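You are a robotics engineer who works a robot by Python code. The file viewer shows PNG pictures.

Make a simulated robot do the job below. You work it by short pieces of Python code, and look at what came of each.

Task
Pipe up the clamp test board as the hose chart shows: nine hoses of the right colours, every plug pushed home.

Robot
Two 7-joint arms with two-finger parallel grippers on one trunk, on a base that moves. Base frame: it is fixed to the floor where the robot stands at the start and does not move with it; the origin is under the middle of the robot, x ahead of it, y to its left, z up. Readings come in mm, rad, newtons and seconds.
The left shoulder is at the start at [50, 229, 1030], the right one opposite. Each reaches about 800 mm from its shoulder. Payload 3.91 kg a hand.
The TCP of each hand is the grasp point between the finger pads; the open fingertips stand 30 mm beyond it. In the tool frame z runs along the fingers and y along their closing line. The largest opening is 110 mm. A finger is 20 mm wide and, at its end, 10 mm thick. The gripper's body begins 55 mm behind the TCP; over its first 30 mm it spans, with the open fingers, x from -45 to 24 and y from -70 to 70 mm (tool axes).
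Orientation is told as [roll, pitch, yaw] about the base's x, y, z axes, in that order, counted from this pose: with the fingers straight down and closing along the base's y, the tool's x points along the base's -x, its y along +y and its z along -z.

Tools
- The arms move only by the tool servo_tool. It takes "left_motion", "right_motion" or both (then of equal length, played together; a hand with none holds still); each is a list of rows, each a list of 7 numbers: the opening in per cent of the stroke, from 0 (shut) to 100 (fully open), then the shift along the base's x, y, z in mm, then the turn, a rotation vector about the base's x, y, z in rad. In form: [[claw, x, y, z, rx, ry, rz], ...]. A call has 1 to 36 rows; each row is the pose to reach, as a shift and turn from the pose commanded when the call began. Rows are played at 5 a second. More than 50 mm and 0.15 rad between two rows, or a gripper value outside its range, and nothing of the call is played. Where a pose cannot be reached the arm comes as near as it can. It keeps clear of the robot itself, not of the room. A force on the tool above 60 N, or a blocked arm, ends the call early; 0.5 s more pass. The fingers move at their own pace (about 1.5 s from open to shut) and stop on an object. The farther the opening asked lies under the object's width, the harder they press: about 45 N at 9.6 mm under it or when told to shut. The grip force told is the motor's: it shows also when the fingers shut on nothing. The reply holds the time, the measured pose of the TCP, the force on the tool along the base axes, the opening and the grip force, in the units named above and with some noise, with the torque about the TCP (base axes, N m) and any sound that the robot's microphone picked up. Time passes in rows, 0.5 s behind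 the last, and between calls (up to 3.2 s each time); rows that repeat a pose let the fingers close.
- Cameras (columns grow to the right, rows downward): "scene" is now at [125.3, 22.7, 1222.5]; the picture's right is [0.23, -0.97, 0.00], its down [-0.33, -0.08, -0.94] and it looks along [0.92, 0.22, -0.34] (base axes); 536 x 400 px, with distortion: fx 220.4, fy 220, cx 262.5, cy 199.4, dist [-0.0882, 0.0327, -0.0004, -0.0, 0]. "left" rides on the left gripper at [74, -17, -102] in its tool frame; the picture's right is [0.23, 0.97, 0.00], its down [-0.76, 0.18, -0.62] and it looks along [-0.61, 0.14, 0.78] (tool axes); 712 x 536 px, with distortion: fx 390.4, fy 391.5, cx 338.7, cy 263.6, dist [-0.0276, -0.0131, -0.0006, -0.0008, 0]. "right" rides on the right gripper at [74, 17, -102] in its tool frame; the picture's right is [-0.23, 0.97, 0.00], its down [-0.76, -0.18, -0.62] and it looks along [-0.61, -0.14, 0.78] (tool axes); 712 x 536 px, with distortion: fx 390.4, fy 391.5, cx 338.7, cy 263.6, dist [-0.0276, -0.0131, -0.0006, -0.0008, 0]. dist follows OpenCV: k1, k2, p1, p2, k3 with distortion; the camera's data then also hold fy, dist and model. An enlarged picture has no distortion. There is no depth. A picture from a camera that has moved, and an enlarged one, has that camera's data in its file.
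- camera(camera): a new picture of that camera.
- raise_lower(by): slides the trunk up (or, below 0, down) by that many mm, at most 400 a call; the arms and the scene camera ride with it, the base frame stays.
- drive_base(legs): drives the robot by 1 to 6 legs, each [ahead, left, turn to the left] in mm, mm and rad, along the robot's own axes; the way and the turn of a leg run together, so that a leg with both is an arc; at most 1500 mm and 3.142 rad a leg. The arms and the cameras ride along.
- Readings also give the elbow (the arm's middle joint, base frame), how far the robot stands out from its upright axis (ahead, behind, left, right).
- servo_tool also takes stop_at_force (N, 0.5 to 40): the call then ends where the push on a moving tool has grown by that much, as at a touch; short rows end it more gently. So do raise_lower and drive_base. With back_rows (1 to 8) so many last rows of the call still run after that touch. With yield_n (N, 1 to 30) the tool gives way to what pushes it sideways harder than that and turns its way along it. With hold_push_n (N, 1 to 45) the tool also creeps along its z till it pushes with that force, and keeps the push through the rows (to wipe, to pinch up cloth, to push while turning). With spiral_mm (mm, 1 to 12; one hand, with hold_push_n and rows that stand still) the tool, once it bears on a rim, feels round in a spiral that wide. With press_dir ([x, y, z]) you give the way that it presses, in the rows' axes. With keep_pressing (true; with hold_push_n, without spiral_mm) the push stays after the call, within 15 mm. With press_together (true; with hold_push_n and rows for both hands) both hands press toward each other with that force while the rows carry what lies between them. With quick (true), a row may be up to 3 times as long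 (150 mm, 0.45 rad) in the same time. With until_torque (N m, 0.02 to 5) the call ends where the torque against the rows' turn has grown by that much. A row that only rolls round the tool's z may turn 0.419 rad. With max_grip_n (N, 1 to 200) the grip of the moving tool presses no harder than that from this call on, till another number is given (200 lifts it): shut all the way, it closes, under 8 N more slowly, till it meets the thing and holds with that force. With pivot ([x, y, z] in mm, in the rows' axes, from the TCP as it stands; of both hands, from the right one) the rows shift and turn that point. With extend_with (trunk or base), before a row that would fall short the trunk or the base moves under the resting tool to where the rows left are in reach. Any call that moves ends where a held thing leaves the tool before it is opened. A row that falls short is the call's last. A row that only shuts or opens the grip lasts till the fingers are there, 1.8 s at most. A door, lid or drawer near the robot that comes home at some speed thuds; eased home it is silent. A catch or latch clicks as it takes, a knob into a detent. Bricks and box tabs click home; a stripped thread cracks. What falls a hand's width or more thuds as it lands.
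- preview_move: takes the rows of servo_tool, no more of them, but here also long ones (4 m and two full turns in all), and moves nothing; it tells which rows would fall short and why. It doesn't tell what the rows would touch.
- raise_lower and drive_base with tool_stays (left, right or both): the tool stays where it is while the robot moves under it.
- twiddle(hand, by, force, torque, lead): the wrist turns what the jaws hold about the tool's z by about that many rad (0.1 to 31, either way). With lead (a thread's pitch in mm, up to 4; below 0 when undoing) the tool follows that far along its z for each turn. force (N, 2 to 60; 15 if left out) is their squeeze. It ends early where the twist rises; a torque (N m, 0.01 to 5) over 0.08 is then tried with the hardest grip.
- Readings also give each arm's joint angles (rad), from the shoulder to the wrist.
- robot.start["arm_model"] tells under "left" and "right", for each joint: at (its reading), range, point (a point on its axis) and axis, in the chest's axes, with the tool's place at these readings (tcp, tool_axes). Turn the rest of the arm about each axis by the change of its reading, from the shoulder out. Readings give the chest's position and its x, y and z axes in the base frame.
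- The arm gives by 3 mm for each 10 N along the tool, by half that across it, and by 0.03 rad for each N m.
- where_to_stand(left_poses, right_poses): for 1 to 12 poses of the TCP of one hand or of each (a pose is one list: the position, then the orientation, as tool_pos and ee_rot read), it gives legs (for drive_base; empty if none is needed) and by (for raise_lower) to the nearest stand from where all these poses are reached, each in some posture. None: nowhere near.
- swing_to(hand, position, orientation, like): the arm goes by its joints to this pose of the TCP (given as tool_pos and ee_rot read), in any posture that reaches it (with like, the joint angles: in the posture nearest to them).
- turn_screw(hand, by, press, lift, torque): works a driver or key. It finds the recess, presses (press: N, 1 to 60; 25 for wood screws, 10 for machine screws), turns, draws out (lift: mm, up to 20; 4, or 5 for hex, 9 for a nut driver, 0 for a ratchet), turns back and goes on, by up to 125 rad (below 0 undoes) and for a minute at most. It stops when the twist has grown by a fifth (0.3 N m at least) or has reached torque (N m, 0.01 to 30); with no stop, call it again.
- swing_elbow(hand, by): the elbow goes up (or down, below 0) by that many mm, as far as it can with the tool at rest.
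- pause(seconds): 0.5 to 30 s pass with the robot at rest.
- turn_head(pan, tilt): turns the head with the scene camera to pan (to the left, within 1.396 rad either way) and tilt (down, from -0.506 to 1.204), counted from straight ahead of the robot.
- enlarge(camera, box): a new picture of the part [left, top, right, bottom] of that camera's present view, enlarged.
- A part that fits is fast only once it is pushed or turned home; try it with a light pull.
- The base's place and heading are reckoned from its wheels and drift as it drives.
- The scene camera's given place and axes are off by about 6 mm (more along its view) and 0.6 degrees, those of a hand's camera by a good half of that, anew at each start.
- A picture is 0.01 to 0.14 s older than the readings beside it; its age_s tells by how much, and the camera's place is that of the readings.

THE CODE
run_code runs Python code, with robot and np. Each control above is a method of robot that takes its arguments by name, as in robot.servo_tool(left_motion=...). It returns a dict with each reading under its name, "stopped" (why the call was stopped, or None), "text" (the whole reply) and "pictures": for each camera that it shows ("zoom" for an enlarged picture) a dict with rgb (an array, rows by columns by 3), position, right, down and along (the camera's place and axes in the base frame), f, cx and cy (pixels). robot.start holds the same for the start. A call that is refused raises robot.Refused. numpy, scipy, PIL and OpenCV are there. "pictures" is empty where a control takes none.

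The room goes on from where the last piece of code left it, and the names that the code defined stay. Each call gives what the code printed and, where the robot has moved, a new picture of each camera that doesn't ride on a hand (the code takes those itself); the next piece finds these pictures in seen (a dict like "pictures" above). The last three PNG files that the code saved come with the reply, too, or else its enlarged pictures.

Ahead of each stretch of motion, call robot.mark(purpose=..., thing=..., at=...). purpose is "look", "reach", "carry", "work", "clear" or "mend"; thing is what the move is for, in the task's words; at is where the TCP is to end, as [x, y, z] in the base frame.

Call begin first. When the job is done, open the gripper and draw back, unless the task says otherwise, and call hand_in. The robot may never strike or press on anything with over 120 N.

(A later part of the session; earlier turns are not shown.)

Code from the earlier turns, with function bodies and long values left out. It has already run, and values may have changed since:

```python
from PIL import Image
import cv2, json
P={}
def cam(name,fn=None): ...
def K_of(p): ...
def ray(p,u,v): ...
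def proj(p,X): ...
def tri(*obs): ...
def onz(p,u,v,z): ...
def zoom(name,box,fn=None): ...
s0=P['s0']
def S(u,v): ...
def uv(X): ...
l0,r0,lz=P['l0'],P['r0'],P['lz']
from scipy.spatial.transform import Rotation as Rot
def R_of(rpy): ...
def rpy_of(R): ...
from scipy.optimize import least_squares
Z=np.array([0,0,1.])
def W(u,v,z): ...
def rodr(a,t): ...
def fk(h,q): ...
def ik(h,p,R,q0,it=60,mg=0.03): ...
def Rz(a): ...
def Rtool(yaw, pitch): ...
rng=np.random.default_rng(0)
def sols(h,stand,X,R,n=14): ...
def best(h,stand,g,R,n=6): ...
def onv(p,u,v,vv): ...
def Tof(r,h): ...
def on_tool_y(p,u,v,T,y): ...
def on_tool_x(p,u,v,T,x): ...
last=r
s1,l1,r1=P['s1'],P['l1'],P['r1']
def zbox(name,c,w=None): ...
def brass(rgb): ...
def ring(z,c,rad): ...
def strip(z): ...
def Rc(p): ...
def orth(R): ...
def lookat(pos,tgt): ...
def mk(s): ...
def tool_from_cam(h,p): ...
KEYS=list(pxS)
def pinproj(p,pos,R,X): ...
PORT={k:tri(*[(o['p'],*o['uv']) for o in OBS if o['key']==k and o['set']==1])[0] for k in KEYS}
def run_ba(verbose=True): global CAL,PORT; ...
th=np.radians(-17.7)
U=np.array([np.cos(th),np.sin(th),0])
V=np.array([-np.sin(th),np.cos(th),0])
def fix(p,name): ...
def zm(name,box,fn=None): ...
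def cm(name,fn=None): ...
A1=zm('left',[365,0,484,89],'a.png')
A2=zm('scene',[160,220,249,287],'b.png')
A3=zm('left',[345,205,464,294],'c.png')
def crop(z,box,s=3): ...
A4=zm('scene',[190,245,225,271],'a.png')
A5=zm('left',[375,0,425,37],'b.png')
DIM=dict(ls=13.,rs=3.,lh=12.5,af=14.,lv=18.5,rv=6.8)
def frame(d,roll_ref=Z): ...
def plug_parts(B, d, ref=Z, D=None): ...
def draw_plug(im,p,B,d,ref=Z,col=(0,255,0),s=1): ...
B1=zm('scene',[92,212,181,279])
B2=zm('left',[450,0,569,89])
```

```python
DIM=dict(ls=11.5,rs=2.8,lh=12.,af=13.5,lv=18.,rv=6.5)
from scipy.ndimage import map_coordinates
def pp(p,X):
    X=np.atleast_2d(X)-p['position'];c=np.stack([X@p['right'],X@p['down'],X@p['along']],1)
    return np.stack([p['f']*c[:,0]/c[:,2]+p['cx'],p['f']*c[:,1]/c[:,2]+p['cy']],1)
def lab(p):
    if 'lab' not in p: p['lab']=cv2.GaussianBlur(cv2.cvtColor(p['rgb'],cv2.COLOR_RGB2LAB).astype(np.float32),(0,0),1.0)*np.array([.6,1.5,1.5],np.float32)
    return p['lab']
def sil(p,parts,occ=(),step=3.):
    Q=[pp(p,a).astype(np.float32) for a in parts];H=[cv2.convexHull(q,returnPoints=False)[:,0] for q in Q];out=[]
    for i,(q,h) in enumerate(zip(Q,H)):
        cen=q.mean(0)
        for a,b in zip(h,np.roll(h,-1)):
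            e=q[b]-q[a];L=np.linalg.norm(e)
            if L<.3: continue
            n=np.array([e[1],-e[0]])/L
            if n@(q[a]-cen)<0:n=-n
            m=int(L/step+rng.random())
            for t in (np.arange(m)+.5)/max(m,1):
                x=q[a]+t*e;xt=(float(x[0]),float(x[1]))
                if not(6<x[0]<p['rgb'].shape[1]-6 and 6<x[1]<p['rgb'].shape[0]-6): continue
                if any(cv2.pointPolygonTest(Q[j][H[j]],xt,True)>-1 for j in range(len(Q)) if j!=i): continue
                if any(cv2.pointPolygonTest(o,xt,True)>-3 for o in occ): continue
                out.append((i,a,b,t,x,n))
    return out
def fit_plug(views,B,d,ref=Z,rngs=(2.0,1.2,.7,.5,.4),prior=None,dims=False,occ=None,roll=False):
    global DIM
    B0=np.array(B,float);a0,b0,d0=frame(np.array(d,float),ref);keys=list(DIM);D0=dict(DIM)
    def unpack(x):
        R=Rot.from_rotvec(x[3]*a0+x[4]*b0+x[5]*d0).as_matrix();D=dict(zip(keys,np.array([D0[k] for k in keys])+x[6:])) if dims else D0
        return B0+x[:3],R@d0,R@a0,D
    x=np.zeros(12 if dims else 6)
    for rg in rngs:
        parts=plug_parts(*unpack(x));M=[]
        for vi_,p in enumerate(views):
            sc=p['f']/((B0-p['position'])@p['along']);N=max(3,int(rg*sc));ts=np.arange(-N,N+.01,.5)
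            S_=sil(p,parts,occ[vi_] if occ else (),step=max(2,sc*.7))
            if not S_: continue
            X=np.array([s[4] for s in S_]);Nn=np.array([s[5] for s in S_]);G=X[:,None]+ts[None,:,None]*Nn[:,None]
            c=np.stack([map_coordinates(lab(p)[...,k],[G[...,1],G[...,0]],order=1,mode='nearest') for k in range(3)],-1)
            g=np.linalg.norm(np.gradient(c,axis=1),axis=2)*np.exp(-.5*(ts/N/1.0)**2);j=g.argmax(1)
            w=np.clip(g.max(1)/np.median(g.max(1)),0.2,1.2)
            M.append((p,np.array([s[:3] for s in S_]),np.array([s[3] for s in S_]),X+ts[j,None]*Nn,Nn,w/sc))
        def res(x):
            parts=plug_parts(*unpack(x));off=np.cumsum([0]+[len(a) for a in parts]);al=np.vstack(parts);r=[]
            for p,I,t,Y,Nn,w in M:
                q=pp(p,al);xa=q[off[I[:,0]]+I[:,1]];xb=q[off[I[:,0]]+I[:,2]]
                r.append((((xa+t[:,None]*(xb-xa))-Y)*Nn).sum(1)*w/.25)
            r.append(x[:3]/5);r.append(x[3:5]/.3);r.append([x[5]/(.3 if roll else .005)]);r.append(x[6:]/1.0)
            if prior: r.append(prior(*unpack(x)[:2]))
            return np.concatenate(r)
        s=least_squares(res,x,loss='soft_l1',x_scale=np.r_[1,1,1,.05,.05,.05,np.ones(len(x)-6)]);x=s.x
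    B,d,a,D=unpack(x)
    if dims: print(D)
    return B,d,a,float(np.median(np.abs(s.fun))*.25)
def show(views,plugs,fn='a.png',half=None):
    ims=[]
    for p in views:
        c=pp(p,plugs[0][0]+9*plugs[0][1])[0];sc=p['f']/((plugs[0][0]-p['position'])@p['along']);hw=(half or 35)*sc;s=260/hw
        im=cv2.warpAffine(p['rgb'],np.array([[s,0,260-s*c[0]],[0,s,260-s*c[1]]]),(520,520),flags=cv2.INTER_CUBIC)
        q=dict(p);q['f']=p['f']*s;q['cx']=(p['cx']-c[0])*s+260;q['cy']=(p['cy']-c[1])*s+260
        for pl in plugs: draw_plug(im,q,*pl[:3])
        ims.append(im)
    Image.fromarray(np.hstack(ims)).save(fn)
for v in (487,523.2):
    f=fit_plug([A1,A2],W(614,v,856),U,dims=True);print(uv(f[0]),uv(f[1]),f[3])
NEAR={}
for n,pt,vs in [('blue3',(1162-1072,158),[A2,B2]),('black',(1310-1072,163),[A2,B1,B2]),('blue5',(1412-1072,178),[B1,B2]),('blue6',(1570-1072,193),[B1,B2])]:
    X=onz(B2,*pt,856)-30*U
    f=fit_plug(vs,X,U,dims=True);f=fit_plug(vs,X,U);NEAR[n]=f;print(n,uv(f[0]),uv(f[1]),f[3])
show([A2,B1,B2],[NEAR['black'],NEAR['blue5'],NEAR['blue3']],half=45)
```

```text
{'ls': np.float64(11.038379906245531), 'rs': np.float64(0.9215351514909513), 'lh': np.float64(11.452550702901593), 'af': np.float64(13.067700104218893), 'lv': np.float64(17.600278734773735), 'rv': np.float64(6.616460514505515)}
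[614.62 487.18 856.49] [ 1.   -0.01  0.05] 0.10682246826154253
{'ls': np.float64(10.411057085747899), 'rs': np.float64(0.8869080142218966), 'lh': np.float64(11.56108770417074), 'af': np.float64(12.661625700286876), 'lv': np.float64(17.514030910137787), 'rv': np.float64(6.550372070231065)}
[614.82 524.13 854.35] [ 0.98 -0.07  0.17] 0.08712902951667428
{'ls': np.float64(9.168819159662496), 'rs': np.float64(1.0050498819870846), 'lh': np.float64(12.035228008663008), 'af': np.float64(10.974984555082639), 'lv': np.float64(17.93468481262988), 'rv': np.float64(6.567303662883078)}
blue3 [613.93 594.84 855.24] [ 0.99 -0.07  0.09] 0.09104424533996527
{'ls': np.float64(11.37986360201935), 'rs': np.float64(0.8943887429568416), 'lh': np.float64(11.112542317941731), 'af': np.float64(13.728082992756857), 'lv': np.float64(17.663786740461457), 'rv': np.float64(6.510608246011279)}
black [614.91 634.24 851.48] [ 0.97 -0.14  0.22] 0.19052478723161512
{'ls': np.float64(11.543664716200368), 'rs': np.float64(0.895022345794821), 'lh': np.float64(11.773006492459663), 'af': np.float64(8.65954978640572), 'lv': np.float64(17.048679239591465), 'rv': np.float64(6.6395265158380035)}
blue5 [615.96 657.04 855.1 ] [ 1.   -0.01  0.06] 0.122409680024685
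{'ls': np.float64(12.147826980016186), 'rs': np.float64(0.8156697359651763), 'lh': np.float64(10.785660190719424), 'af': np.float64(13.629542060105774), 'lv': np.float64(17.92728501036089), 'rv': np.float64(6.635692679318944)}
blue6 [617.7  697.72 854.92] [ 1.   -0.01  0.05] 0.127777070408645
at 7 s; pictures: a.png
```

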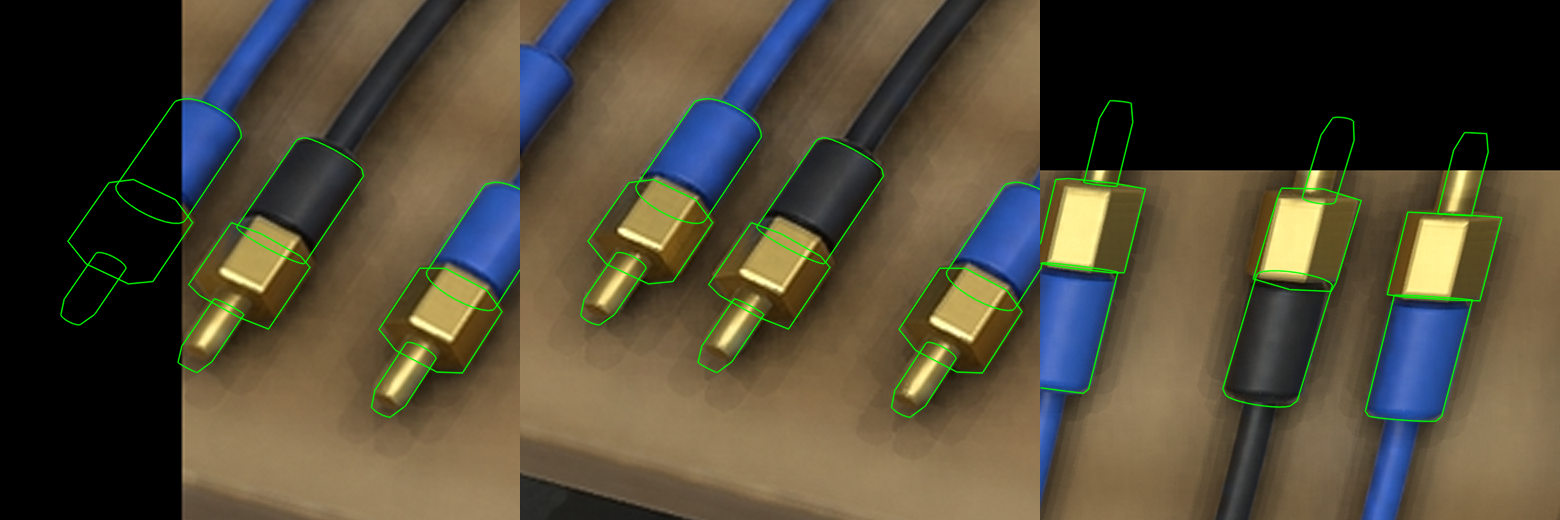

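```python
from scipy.interpolate import PchipInterpolator, CubicSpline
from scipy.spatial.transform import RotationSpline
def lab(p):
    if 'lab' not in p:
        f=cv2.GaussianBlur(p['rgb'].astype(np.float32),(0,0),1.0);s=f.sum(2)+45
        p['lab']=np.stack([(f[...,0]-f[...,2])/s*100,(f[...,0]+f[...,2]-2*f[...,1])/s*70,np.log(s)*9],-1)
    return p['lab']
LOG=[]
def upd(r):
    global last
    last=r;LOG.append({k:v for k,v in r.items() if k!='pictures'});return r
def pose(h):
    return tool_from_cam(h,cam(h))
def desc(T):
    z=T[1][:,2];return f"uvz {uv(T[0])} z {uv(z)} y {uv(T[1][:,1])}"
def brief(r,h='left'):
    print(f"t={r['clock']} stop={r['stopped']} {h}: {uv(np.array(r[h+'_tool_pos']))} F={uv(np.array(r[h+'_ft_force']))} w={r[h+'_gripper_width']} g={r[h+'_grip_force']} elbow={uv(np.array(r[h+'_elbow']))} q={r[h+'_joint angles']} zc={r['chest position'][2]}")
    known=('clock','left_','right_','trunk','robot x','stands','chest','head pan')
    ex=[l for l in r['text'].split('\n') if not l.startswith(known)]
    if ex: print('   ',ex)
def pct(mm): return float(np.clip(mm/1.1,0,100))
def path(T0,g0,wps,vmax=42.,wmax=.135,n=None):
    # wps: (pos,R,opening mm); smooth curve through them with eased ends
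    Ps=np.array([T0[0]]+[w[0] for w in wps]);Rs=Rot.from_matrix(np.array([T0[1]]+[w[1] for w in wps]));G=np.array([g0]+[w[2] for w in wps],float)
    seg=np.maximum(np.maximum(np.linalg.norm(np.diff(Ps,axis=0),axis=1)/vmax,(Rs[1:]*Rs[:-1].inv()).magnitude()/wmax),.05);s=np.r_[0,np.cumsum(seg)]
    fp=PchipInterpolator(s,np.array([uv(p) for p in Ps]));fg=PchipInterpolator(s,G)
    from scipy.spatial.transform import Slerp
    fr=Slerp(s,Rs)
    N=n or max(1,int(np.ceil(s[-1]*1.15+1)))
    while True:
        ramp=min(3.,N/2);vv=np.minimum(1,np.minimum((np.arange(N)+.7)/ramp,(N-np.arange(N)-.3)/ramp));t=np.minimum(np.cumsum(vv)/vv.sum()*s[-1],s[-1])
        Pp=np.array([W(*a) for a in fp(t)]);Rr=fr(t);al=Rot.concatenate([Rs[0],Rr])
        if np.linalg.norm(np.diff(np.vstack([Ps[0],Pp]),axis=0),axis=1).max()<48 and (al[1:]*al[:-1].inv()).magnitude().max()<.146: break
        N+=1
    return [(p,R,float(g)) for p,R,g in zip(Pp,Rr.as_matrix(),fg(t))]
def rows_of(T0,pts): return [[pct(g),*map(float,p-T0[0]),*map(float,Rot.from_matrix(R@T0[1].T).as_rotvec())] for p,R,g in pts]
def chest():
    return np.array(last['chest position'],float),np.array(last['chest axes'],float).T
def emu(h,pts,q=None,every=3,dz=0,quiet=False):
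    c,Rb=chest();c=c+Z*dz;q=np.array(last[h+'_joint angles']) if q is None else q;mx=-1e9;me=0
    for i,(p,R,g) in enumerate(pts):
        q,e=ik(h,Rb.T@(p-c),Rb.T@R,q,mg=0.0);el=uv(Rb@fk(h,q)[2][3]+c);mx=max(mx,el[1]);me=max(me,e)
        if not quiet and (i%every==0 or i==len(pts)-1): print(i,uv(p),'elbow',el,q,'err %.3f'%e)
    return q,mx,me
AL=np.radians(50)
def grasp_pose(B,d,al=AL,s=19.,over=6.,up=Z):
    # plug lying; d: stem->hose. fingertip corner C1 at s along the axis and 'over' below it
    d=d-up*(d@up);d=d/np.linalg.norm(d);z=-d*np.sin(al)-up*np.cos(al);x=-d*np.cos(al)+up*np.sin(al);R=np.array([x,np.cross(z,x),z]).T
    return B+s*d-over*up-30*z+10*x,R
flat=lambda B,d: np.array([(B[2]-856)/.5,d[2]/.01])
for n,vs in [('blue3',[A2,B2]),('black',[B1,B2]),('blue5',[B1,B2]),('blue6',[B1,B2])]:
    for p in vs: p.pop('lab',None)
    X=NEAR[n][0].copy();X[2]=856
    f=fit_plug(vs,X,U,prior=flat);NEAR[n]=f;print(n,uv(f[0]),uv(f[1]),f[3])
show([B1,B2],[NEAR['black'],NEAR['blue5'],NEAR['blue3']],half=45)
T0=pose('left');print(desc(T0))
Pg,Rg=grasp_pose(NEAR['black'][0],U)
pts=path(T0,110,[(Pg+Z*200+U*5-V*50,Rtool(-.05,.62),40),(Pg+Z*45-V*2,Rg,19)])
print(len(pts));emu('left',pts)
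print(robot.preview_move(left_motion=rows_of(T0,pts))['text'])
```

```text
blue3 [613.76 593.56 857.77] [ 1.   -0.01 -0.03] 0.09108777040009328
black [613.79 633.7  856.89] [ 0.99 -0.1  -0.04] 0.21047379483330633
blue5 [615.85 655.79 856.99] [ 1.    0.05 -0.03] 0.1368923455928942
blue6 [617.76 697.13 856.04] [ 1.    0.02 -0.  ] 0.1337757437244666
uvz [ 652.48  419.23 1383.75] z [-0. -0. -1.] y [ 0.19  0.98 -0.  ]
15
0 [ 652.63  424.9  1375.77] elbow [ 498.86  641.27 1427.68] [ 2.73  0.67 -2.    1.48  2.43 -2.01  0.81] err 0.000
3 [ 653.76  480.89 1289.57] elbow [ 504.73  692.58 1378.22] [ 2.66  0.89 -2.11  1.69  2.4  -1.99  0.82] err 0.000
6 [ 654.28  539.32 1180.71] elbow [ 507.22  731.07 1317.6 ] [ 2.52  1.1  -2.26  1.81  2.28 -1.98  0.76] err 0.000
9 [ 654.31  587.29 1068.36] elbow [ 517.54  741.26 1274.86] [ 2.29  1.17 -2.41  1.75  2.16 -1.91  0.61] err 0.000
12 [650.76 623.47 954.9 ] elbow [ 553.8   722.77 1241.29] [ 1.95  1.09 -2.5   1.53  2.15 -1.76  0.4 ] err 0.000
14 [649.34 631.7  922.83] elbow [ 568.66  711.76 1226.57] [ 1.83  1.04 -2.51  1.43  2.18 -1.72  0.33] err 0.001
every row is in reach
at 7 s; pictures: scene, a.png
```

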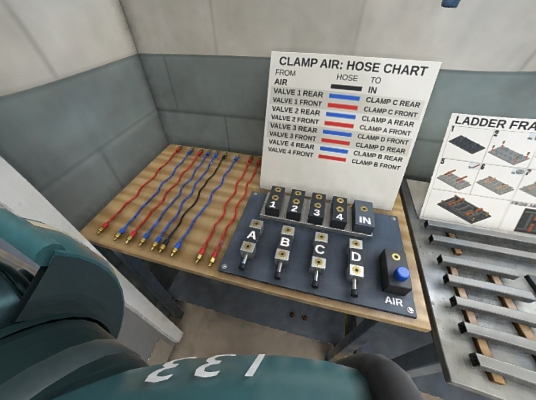

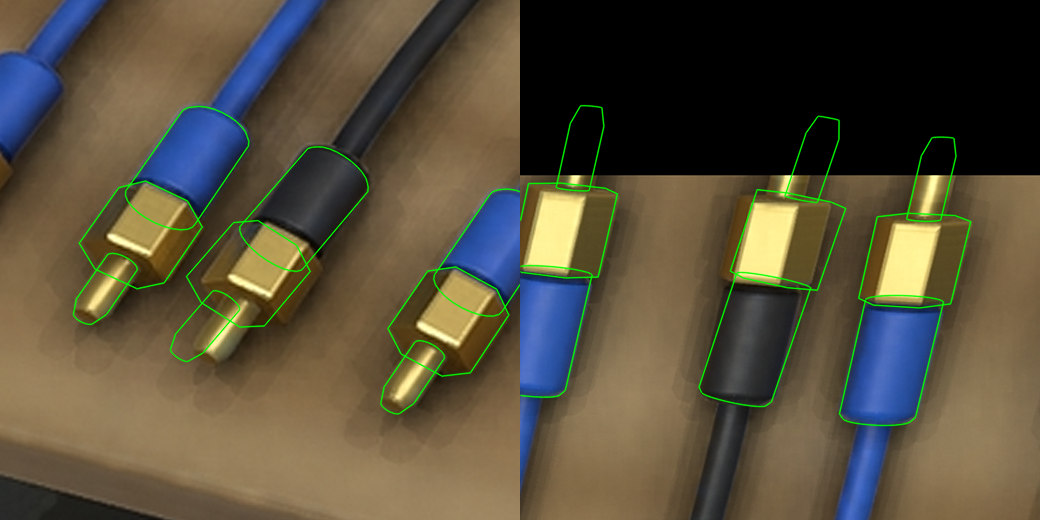

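```python
def old(p,name):
    q=fix(p,name);Rb=Rz(-7.75/1000);q['position']=Rb@q['position']+np.array([-3.91,1.32,0])
    for k in('right','down','along'):q[k]=Rb@q[k]
    return q
l0c,r0c,s0c,dzc=old(l0,'left'),old(r0,'right'),old(s0,'scene'),old(P['dz'],'scene');dz2c=old(P['dz2'],'scene');s1c=fix(s1,'scene')
print([uv(onz(l0c,*pt,0)) for pt in [(418,155),(428,147),(545,0)]],[uv(onz(r0c,*pt,0)) for pt in [(573,68),(578,56),(600,0)]],[uv(onz(dz2c,*pt,0)) for pt in [(376,295),(353,313),(275,395)]])
for vv in (750,770,790,810): print(vv,[onv(dzc,*pt,vv) for pt in [(250,340),(185,50),(226,318),(264,0),(333,390)]],[onv(s1c,*pt,vv) for pt in [(0,155),(183,335)]])
D1=zm('scene',[0,140,200,290],'a.png');D2=zm('scene',[110,270,230,360],'b.png')
```

```text
[array([544.54, 805.46,   0.  ]), array([503.08, 817.54,   0.  ]), array([-19.67, 832.36,  -0.  ])] [array([542.54, 807.53,   0.  ]), array([508.03, 809.08,   0.  ]), array([358.62, 813.38,   0.  ])] [array([558.69, 799.81,   0.  ]), array([513.95, 812.11,   0.  ]), array([360.77, 821.38,   0.  ])]
750 [array([432.32, 750.  , 932.88]), array([ 435.7 ,  750.  , 1267.52]), array([411.83, 750.  , 970.28]), array([ 531.26,  750.  , 1325.74]), array([527.06, 750.  , 813.75])] [array([ 545.5 ,  750.  , 1174.87]), array([539.36, 750.  , 135.43])]
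770 [array([441.35, 770.  , 924.41]), array([ 444.82,  770.  , 1268.78]), array([420.27, 770.  , 962.89]), array([ 543.16,  770.  , 1328.68]), array([538.84, 770.  , 801.81])] [array([ 552.37,  770.  , 1167.41]), array([545.97, 770.  ,  83.05])]
790 [array([450.37, 790.  , 915.94]), array([ 453.95,  790.  , 1270.03]), array([428.7 , 790.  , 955.51]), array([ 555.06,  790.  , 1331.63]), array([550.62, 790.  , 789.88])] [array([ 559.25,  790.  , 1159.95]), array([552.58, 790.  ,  30.67])]
810 [array([459.4 , 810.  , 907.47]), array([ 463.07,  810.  , 1271.29]), array([437.13, 810.  , 948.13]), array([ 566.96,  810.  , 1334.58]), array([562.4 , 810.  , 777.95])] [array([ 566.13,  810.  , 1152.49]), array([559.2 , 810.  , -21.71])]
at 7 s; pictures: a.png, b.png
```

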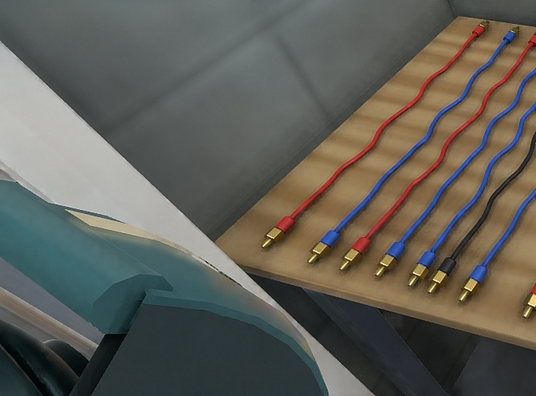

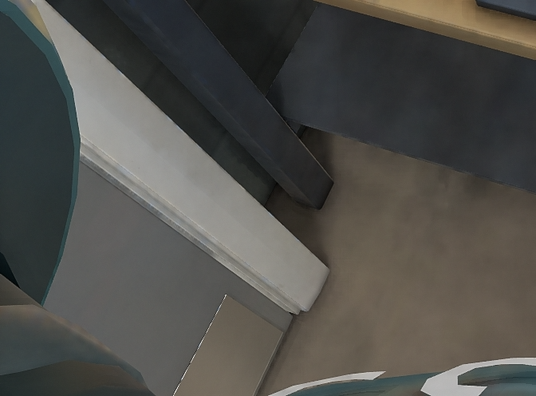

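```python
print(uv(chest()[0]))
for dz in (0,40,80):
  for vv in (487,632,740,780,845):
    Pg,Rg=grasp_pose(W(614.5,vv,856),U)
    pts=path(T0,110,[(W(700,440,1120),Rtool(-.1,.55),60),(W(670,vv-60,960),Rtool(0,.85),25),(Pg+Z*45,Rg,19),(Pg,Rg,19)])
    q,mx,me=emu('left',pts,dz=dz,quiet=True);c,Rb=chest()
    print(dz,vv,'max elbow v %.0f err %.3f'%(mx,me),uv(Rb@fk('left',q)[2][3]+c+Z*dz),q)
```

```text
[ 262.5   272.09 1199.  ]
0 487 max elbow v 652 err 0.001 [ 629.34  634.59 1201.81] [ 1.64  0.74 -2.39  1.45  2.35 -1.51  0.56]
0 632 max elbow v 711 err 0.001 [ 584.81  697.07 1203.7 ] [ 1.68  0.98 -2.49  1.33  2.19 -1.63  0.27]
0 740 max elbow v 732 err 0.001 [ 566.87  715.04 1193.04] [ 1.63  1.06 -2.53  1.07  2.12 -1.7  -0.03]
0 780 max elbow v 733 err 0.001 [ 566.78  714.66 1183.33] [ 1.57  1.06 -2.53  0.92  2.11 -1.73 -0.16]
0 845 max elbow v 734 err 0.001 [ 575.45  699.86 1143.9 ] [ 1.35  0.98 -2.49  0.5   2.17 -1.79 -0.47]
40 487 max elbow v 661 err 0.001 [ 635.52  620.6  1216.  ] [ 1.54  0.68 -2.39  1.35  2.35 -1.47  0.51]
40 632 max elbow v 699 err 0.001 [ 597.52  681.46 1220.12] [ 1.55  0.91 -2.48  1.23  2.23 -1.56  0.22]
40 740 max elbow v 719 err 0.000 [ 581.36  698.26 1206.06] [ 1.48  0.98 -2.51  0.95  2.19 -1.64 -0.09]
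40 780 max elbow v 719 err 0.000 [ 580.25  696.75 1191.91] [ 1.4   0.97 -2.5   0.77  2.2  -1.67 -0.23]
40 845 max elbow v 724 err 0.014 [ 579.01  672.79 1128.31] [ 1.1   0.85 -2.51  0.21  2.35 -1.79 -0.58]
80 487 max elbow v 669 err 0.001 [ 638.63  605.03 1227.05] [ 1.42  0.63 -2.38  1.23  2.35 -1.44  0.45]
80 632 max elbow v 684 err 0.001 [ 606.77  664.01 1231.2 ] [ 1.42  0.84 -2.46  1.1   2.26 -1.51  0.16]
80 740 max elbow v 704 err 0.000 [ 590.94  678.44 1210.76] [ 1.31  0.89 -2.48  0.78  2.26 -1.6  -0.16]
80 780 max elbow v 705 err 0.000 [ 587.25  673.47 1188.14] [ 1.2   0.87 -2.46  0.55  2.29 -1.65 -0.31]
80 845 max elbow v 713 err 0.127 [ 568.33  654.34 1125.97] [ 0.92  0.76 -2.52  0.03  2.52 -1.79 -0.63]
at 7 s; pictures: none, as the robot has not moved
```

```python
GW={'left':110.,'right':110.}
def go(h,wps,T0=None,quiet=False,vmax=42.,wmax=.135,n=None,**kw):
    T0=T0 or pose(h);pts=path(T0,GW[h],wps,vmax,wmax,n)
    r=upd(robot.servo_tool(**{h+'_motion':rows_of(T0,pts)},**kw));GW[h]=pts[-1][2]
    if not quiet: brief(r,h)
    return r
Pg,Rg=grasp_pose(W(614.5,631.5,856),U)
w1=[(W(715,450,1130),Rtool(-.1,.55),45),(W(690,520,1010),Rtool(-.03,.8),25)]
emu('left',path(T0,110,w1))
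robot.mark(purpose='reach',thing='black hose, near plug',at=[float(a) for a in Pg])
r=go('left',w1)
```

```text
0 [ 656.99  419.27 1374.36] elbow [ 503.52  636.58 1427.83] [ 2.71  0.66 -1.99  1.47  2.43 -2.    0.81] err 0.000
3 [ 693.64  424.93 1278.05] elbow [ 542.56  640.76 1394.09] [ 2.52  0.7  -2.08  1.54  2.41 -1.91  0.8 ] err 0.000
6 [ 713.62  441.99 1167.71] elbow [ 580.73  640.66 1348.63] [ 2.28  0.73 -2.19  1.54  2.39 -1.85  0.74] err 0.000
9 [ 707.33  479.91 1064.65] elbow [ 600.57  651.42 1297.28] [ 2.07  0.79 -2.29  1.51  2.37 -1.8   0.65] err 0.000
12 [ 690.  520. 1010.] elbow [ 598.85  668.26 1267.38] [ 1.96  0.86 -2.36  1.5   2.34 -1.79  0.57] err 0.000
t=10.0 stop=None left: [ 688.69  521.05 1008.  ] F=[-0.12  0.7  -1.  ] w=24.4 g=0.1 elbow=[ 594.35  676.53 1259.2 ] q=[1.918, 0.887, -2.288, 1.499, 2.302, -1.817, 0.6] zc=1198.7
    ["left joints allow a turn about the tool's z of: [3.665, -2.443]"]
at 10 s; pictures: scene
```

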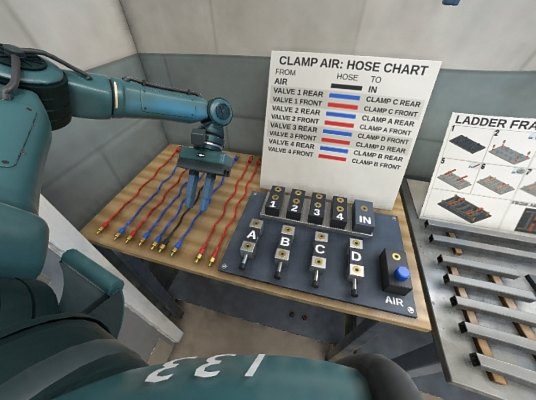

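```python
l2=cm('left','a.png');print(desc(tool_from_cam('left',l2['raw'])))
def zat(name,X,w=None,base=None,fn=None):
    base=base or cm(name);return zm(name,zbox(name,proj(base,X),w),fn)
C1=zat('left',W(625,635,856),160,l2,'b.png');C2=zat('scene',W(625,635,856))
for n,v in (('blue3',593.5),('black',631.5),('blue5',656.5)):
    f=fit_plug([C1,C2,B2],W(614.5,v,856),U,prior=None);NEAR[n]=f;print(n,uv(f[0]),uv(f[1]),f[3])
show([C1,C2,B2],[NEAR['black'],NEAR['blue5'],NEAR['blue3']],'c.png',half=45)
```

```text
uvz [ 689.27  522.12 1008.62] z [-0.71  0.02 -0.7 ] y [ 0.03  1.   -0.  ]
blue3 [614.39 595.05 855.13] [ 1.   -0.06  0.05] 0.13527554977627643
black [614.31 630.84 856.98] [ 0.99  0.06 -0.09] 0.1850266302778087
blue5 [615.65 655.46 858.1 ] [ 1.    0.06 -0.07] 0.12825968824684314
at 10 s; pictures: a.png, b.png, c.png
```

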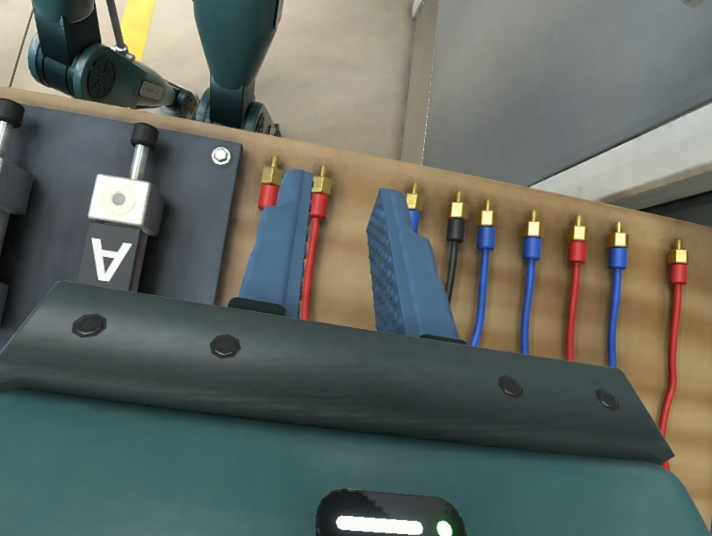

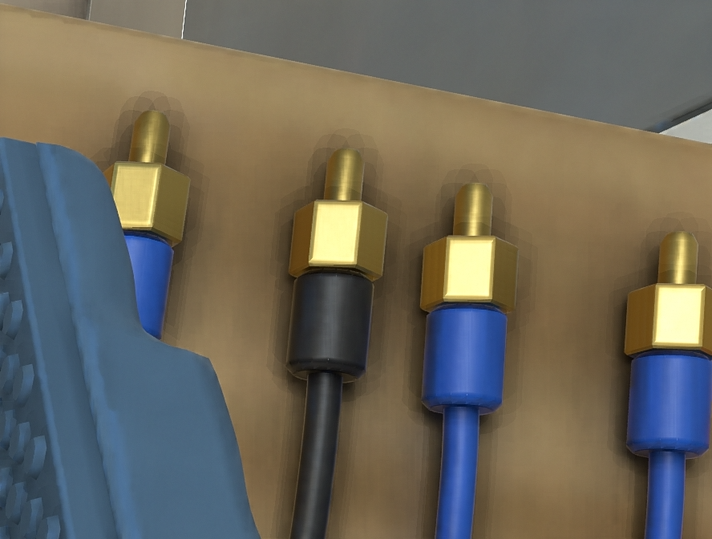

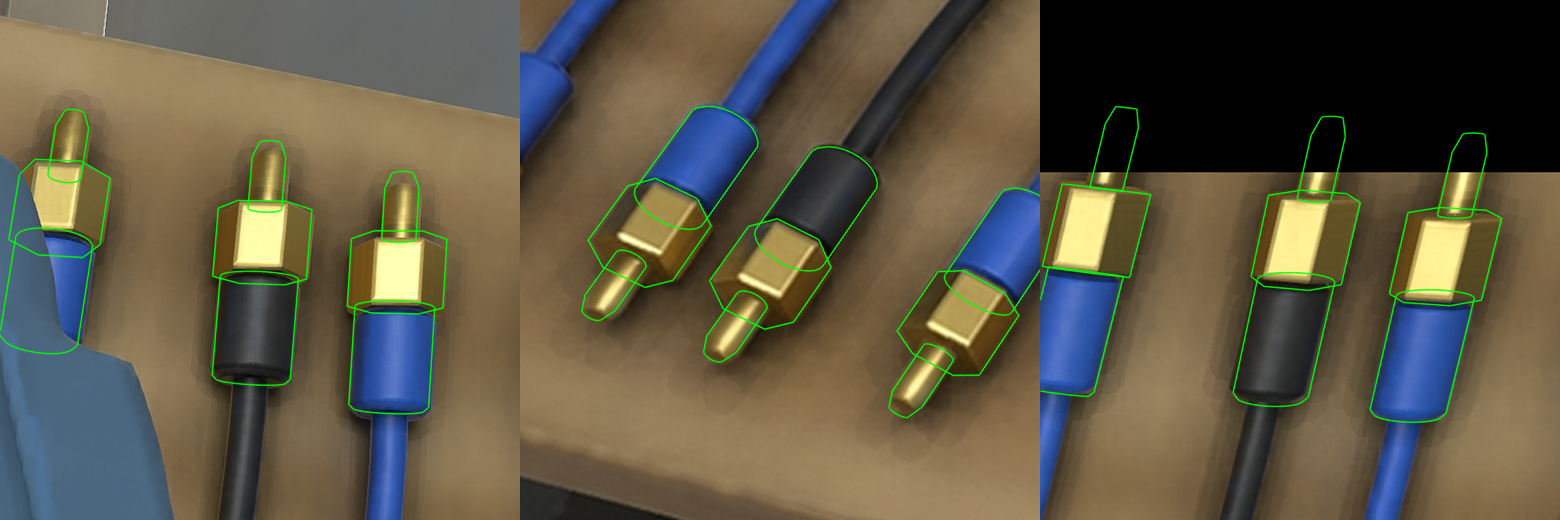

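```python
Pg,Rg=grasp_pose(W(614.5,629.2,856),U)
r=go('left',[(Pg+Z*60-V*15+U*5,Rg,21),(Pg+Z*22,Rg,20)])
l3=cm('left');T=tool_from_cam('left',l3['raw']);print(desc(T),uv(T[0]-Pg))
C1=zat('left',W(625,640,856),240,l3,'a.png');C2=zat('scene',W(630,635,866),fn='b.png')
for n,v in (('black',631),('blue5',656)):
    f=fit_plug([C1,C2],W(614.5,v,856),U,prior=flat);NEAR[n]=f;print(n,uv(f[0]),uv(f[1]),f[3])
show([C1,C2],[NEAR['black'],NEAR['blue5']],'c.png',half=45)
```

```text
t=11.8 stop=None left: [651.26 628.77 898.4 ] F=[-0.44  0.07  0.6 ] w=20.1 g=0.0 elbow=[ 568.34  714.94 1192.3 ] q=[1.637, 1.065, -2.281, 1.382, 2.089, -1.754, 0.356] zc=1196.6
    ["left joints allow a turn about the tool's z of: [3.316, -2.618]"]
uvz [651.84 627.56 898.53] z [-0.77  0.   -0.64] y [0. 1. 0.] [ 1.79 -1.64 21.58]
black [614.97 630.6  856.2 ] [1.   0.   0.08] 0.15720889278345326
blue5 [615.57 654.46 858.4 ] [1.   0.03 0.01] 0.11270889251529966
at 12 s; pictures: scene, a.png, b.png, c.png
```

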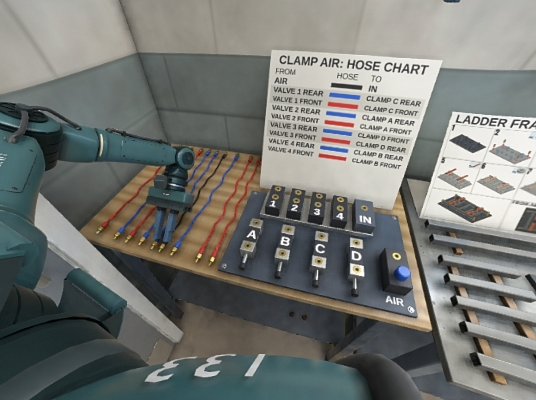

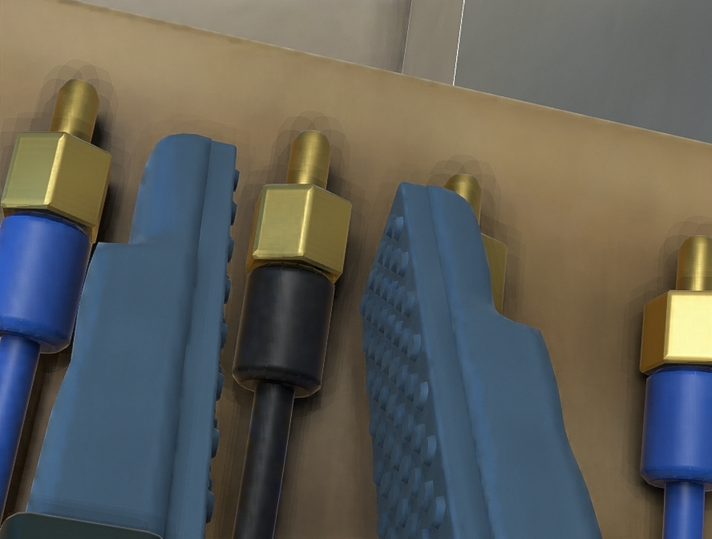

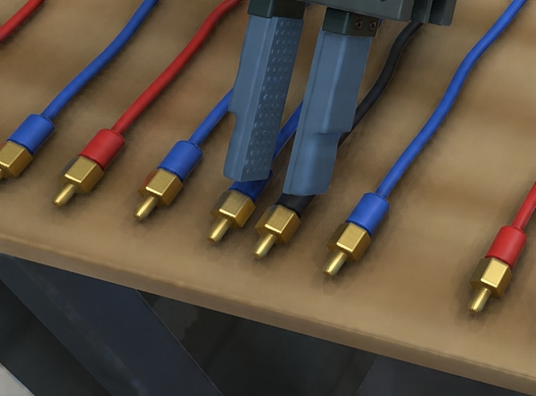

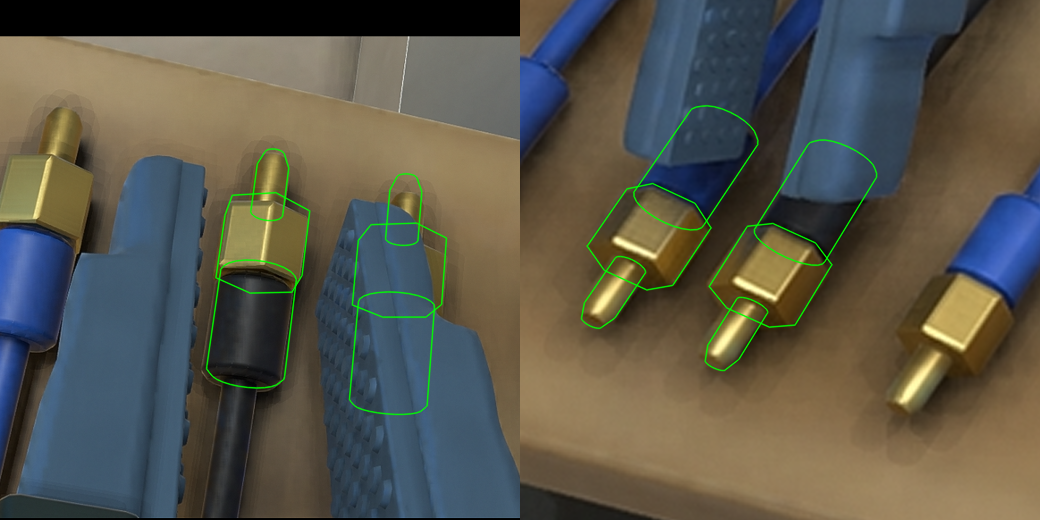

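```python
d=W(-1,0.9,0)
zs=np.cumsum([6,6,4,2.5,1.5,1,1,1,1,1])
r=upd(robot.servo_tool(left_motion=[[pct(20),*map(float,d-Z*z),0,0,0] for z in zs],stop_at_force=4));brief(r)
l3=cm('left');T=tool_from_cam('left',l3['raw']);print(desc(T),uv(T[0]-Pg))
C1=zat('left',W(625,635,856),240,l3,'a.png');C2=zat('scene',W(630,635,860),60,fn='b.png')
```

```text
t=13.9 stop=stopped in row 7 (left hand): the force on the tool changed by as much as was asked; the commanded pose now lies on the row's line, as far along as the tool got left: [650.19 629.16 879.6 ] F=[1.17 0.27 0.5 ] w=20.1 g=0.0 elbow=[ 568.92  710.5  1183.1 ] q=[1.569, 1.052, -2.25, 1.354, 2.073, -1.728, 0.346] zc=1195.0
    ["left joints allow a turn about the tool's z of: [3.316, -2.618]", "stopped in row 7 (left hand): the force on the tool changed by as much as was asked; the commanded pose now lies on the row's line, as far along as the tool got"]
uvz [648.45 628.81 881.55] z [-0.77  0.   -0.64] y [0. 1. 0.] [-1.61 -0.39  4.6 ]
at 14 s; pictures: scene, a.png, b.png
```

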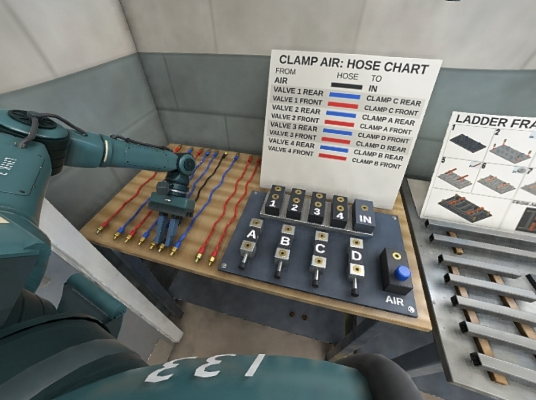

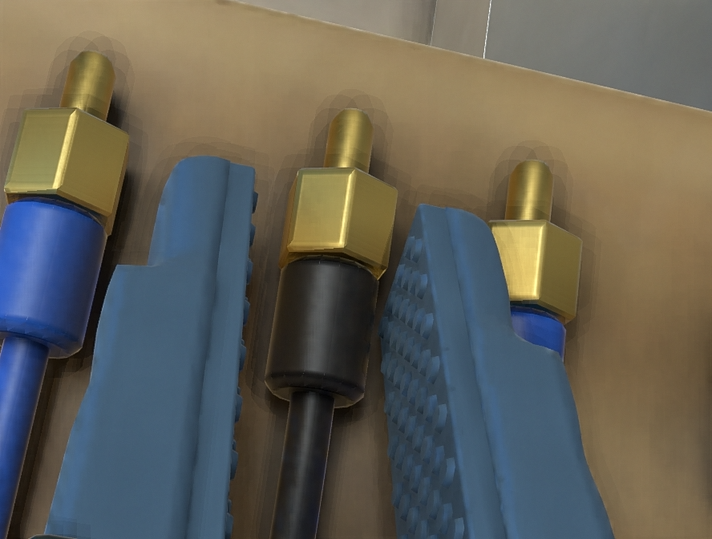

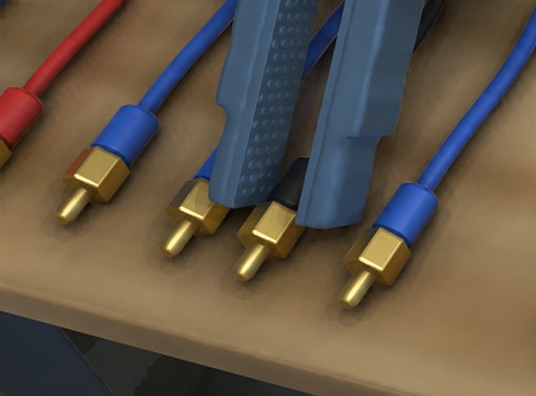

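```python
def finger_parts(T,w):
    out=[]
    for s in (-1,1):
        out.append(np.array([T[0]+T[1]@np.array([x,s*(w/2+y),z]) for x in(-9.7,9.7) for y in(0.5,9.3) for z in(3,30)]))
        out.append(np.array([T[0]+T[1]@np.array([x,s*(w/2+y),z]) for x in(-9.7,9.7) for y in(0.5,14) for z in(-42,3)]))
    return out
def draw_parts(im,p,parts,col=(255,0,255)):
    for a in parts: cv2.polylines(im,[cv2.convexHull((pp(p,a)*16).astype(np.int32))],True,col,1,cv2.LINE_AA,4)
def occl(p,T,w): return [cv2.convexHull(pp(p,a).astype(np.float32)) for a in finger_parts(T,w)]
Tr=Tof(last,'left')
fs=[]
for n,v in (('blue3',594),('black',631),('blue5',656)):
    f=fit_plug([C2],W(614.5,v,856),U,prior=flat,occ=[occl(C2,Tr,20)]);fs.append(f);print(n,uv(f[0]),uv(f[1]),f[3])
im=C2['rgb'].copy();draw_parts(im,C2,finger_parts(Tr,20))
for f in fs: draw_plug(im,C2,*f[:3])
Image.fromarray(im).resize((1072,792),Image.BICUBIC).save('a.png')
im=C1['rgb'].copy();draw_parts(im,C1,finger_parts(T,20))
f=fit_plug([C1],W(614.5,631,856),U,rngs=(3,2,1,.6,.4,.4));draw_plug(im,C1,*f[:3]);print(uv(f[0]),uv(f[1]),T[1].T@(f[0]-T[0]))
Image.fromarray(im).save('b.png')
```

```text
blue3 [615.13 594.66 855.48] [ 1.    0.   -0.06] 0.10337113717388106
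black [615.3  631.49 855.09] [ 1.    0.04 -0.03] 0.14634302284265868
blue5 [616.51 656.94 856.13] [ 1.    0.06 -0.  ] 0.14479648777643062
[617.83 630.16 866.96] [ 0.96 -0.01  0.26] [ 8.47  1.24 32.84]
at 14 s; pictures: a.png, b.png
```

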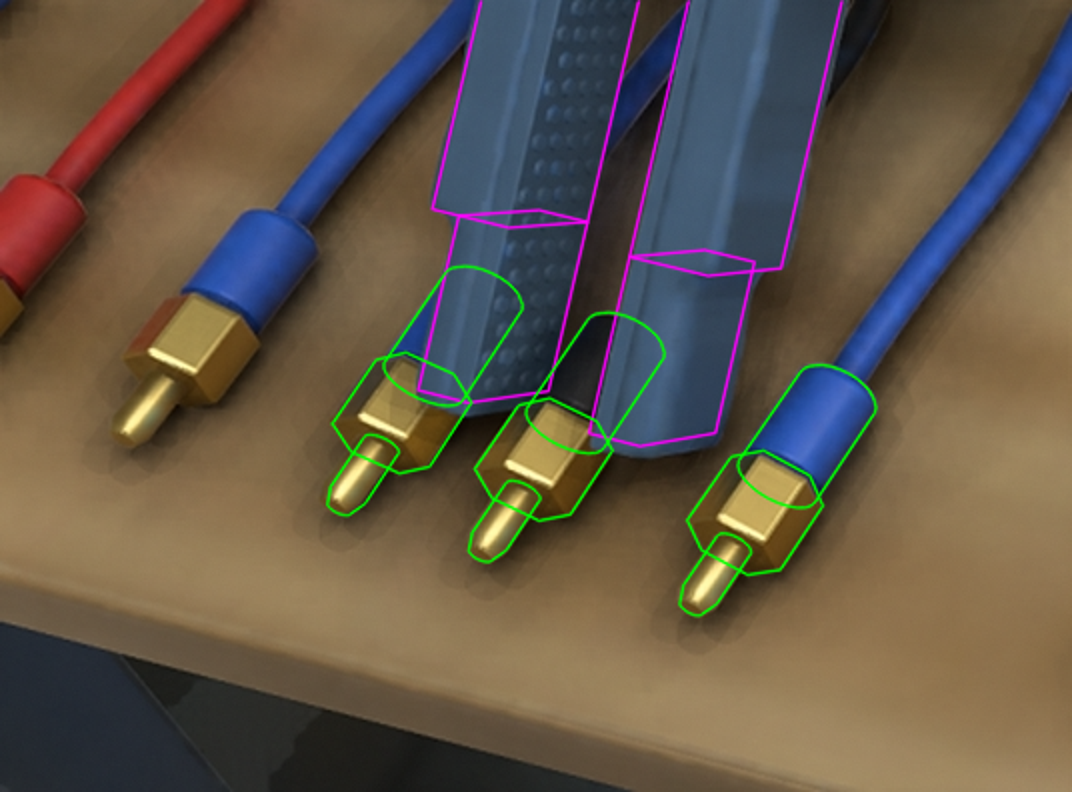

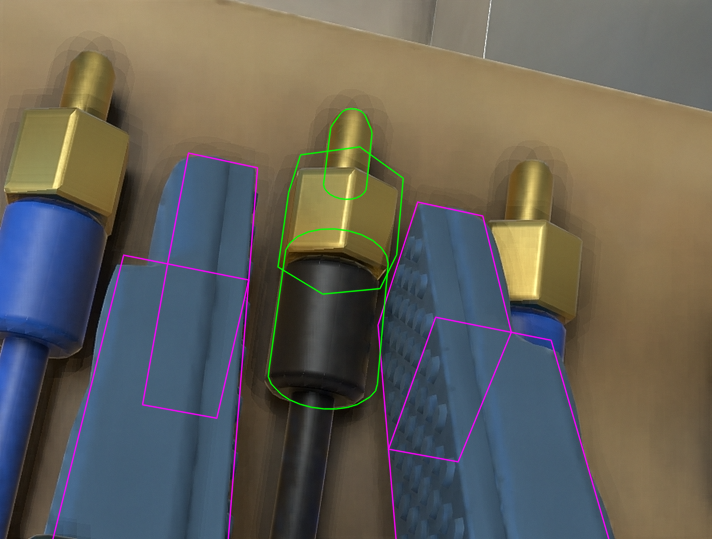

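```python
r=upd(robot.servo_tool(left_motion=[[pct(20),0,0,-z,0,0,0] for z in (1,2,2,2)]));brief(r);print(r['left_ft_torque'])
l3=cm('left');T=tool_from_cam('left',l3['raw']);print(desc(T),uv(T[0]-Pg))
C1b=zm('left',zbox('left',(340,210),240),'a.png');C2b=zat('scene',W(630,635,860),60,fn='b.png')
```

```text
t=14.7 stop=None left: [648.72 627.85 879.  ] F=[ 0.13  0.57 -0.3 ] w=20.1 g=0.0 elbow=[ 567.99  712.1  1184.  ] q=[1.566, 1.051, -2.248, 1.353, 2.075, -1.726, 0.344] zc=1195.1
    ["left joints allow a turn about the tool's z of: [3.316, -2.618]"]
[-0.01, 0.02, 0.02]
uvz [649.12 629.02 878.62] z [-0.77  0.   -0.64] y [0. 1. 0.] [-0.93 -0.18  1.68]
at 15 s; pictures: scene, a.png, b.png
```

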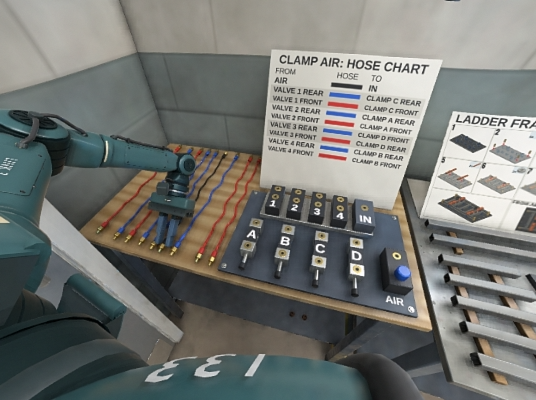

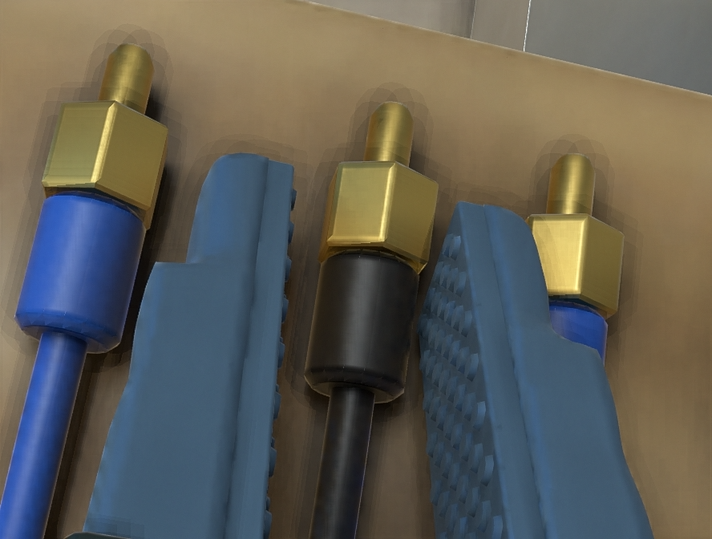

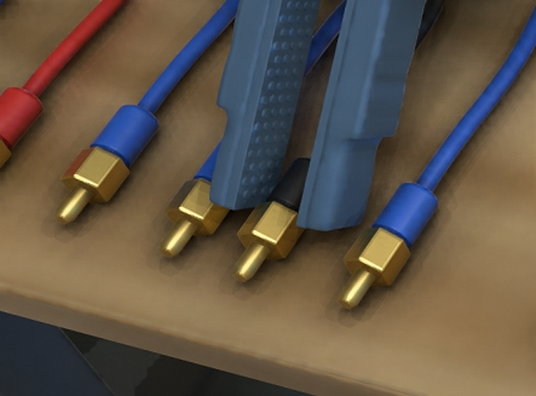

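```python
r=upd(robot.servo_tool(left_motion=[[pct(20),0,0,-z,0,0,0] for z in (.8,1.6,2.4,3.2,4,4.8,5.6)],stop_at_force=5));brief(r);print(r['left_ft_torque'])
l3=cm('left');T=tool_from_cam('left',l3['raw']);print(desc(T),uv(T[0]-Pg))
C1b=zm('left',zbox('left',(340,210),240),'a.png');C2b=zat('scene',W(630,635,860),60,fn='b.png')
```

```text
t=16.3 stop=stopped in row 5 (left hand): the force on the tool changed by as much as was asked; the commanded pose now lies on the row's line, as far along as the tool got left: [648.18 627.89 877.  ] F=[ 0.41 -0.29 -0.2 ] w=20.1 g=0.0 elbow=[ 572.51  712.07 1181.6 ] q=[1.56, 1.051, -2.246, 1.351, 2.073, -1.723, 0.344] zc=1195.0
    ["left joints allow a turn about the tool's z of: [3.316, -2.618]", "stopped in row 5 (left hand): the force on the tool changed by as much as was asked; the commanded pose now lies on the row's line, as far along as the tool got"]
[0.0, 0.0, 0.05]
uvz [649.27 627.54 877.55] z [-0.77  0.   -0.64] y [0. 1. 0.] [-0.79 -1.66  0.61]
at 16 s; pictures: scene, a.png, b.png
```

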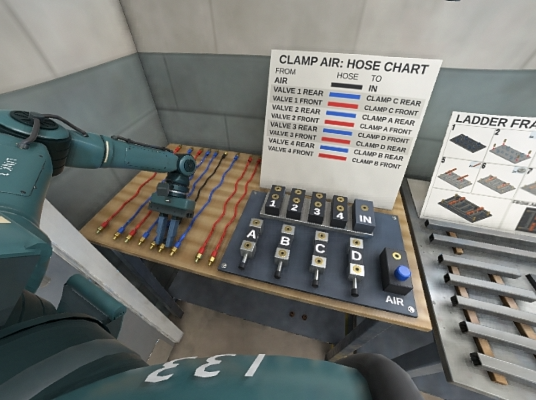

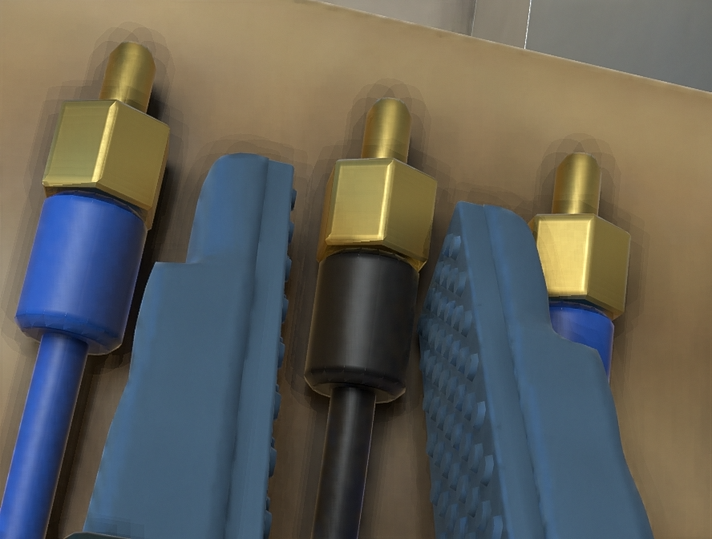

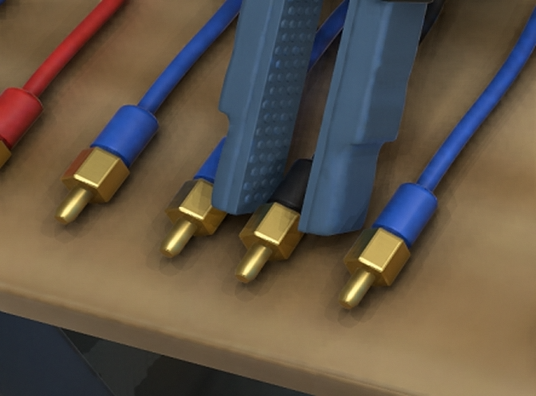

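```python
d=W(0,1.2,0.4)
r=upd(robot.servo_tool(left_motion=[[0,*map(float,d),0,0,0]]*4));GW['left']=0;brief(r)
l3=cm('left');Tg=tool_from_cam('left',l3['raw'])
H0=zm('left',zbox('left',(340,210),200),'a.png')
robot.mark(purpose='carry',thing='black hose',at=[float(a) for a in W(720,615,1010)])
r=go('left',[(Tg[0]+W(3,0,35),Tg[1],0),(W(720,615,1010),Rtool(0,.6),0)],T0=Tg,vmax=30)
H1=zm('left',zbox('left',(340,210),200),'b.png')
zm('scene',[100,100,280,280],'c.png');
```

```text
t=17.1 stop=None left: [649.31 629.3  877.2 ] F=[ 0.57 -0.13  1.2 ] w=12.0 g=45.3 elbow=[ 572.51  712.07 1181.6 ] q=[1.56, 1.049, -2.246, 1.346, 2.073, -1.726, 0.339] zc=1195.1
    ["left joints allow a turn about the tool's z of: [3.316, -2.618]"]
t=19.0 stop=None left: [ 719.98  615.74 1009.8 ] F=[-0.06  0.51 -1.  ] w=12.0 g=44.7 elbow=[ 556.65  722.96 1232.  ] q=[1.904, 1.103, -2.14, 1.414, 2.018, -1.88, 0.45] zc=1192.3
    ["left joints allow a turn about the tool's z of: [3.491, -2.618]"]
at 19 s; pictures: scene, a.png, b.png, c.png
```

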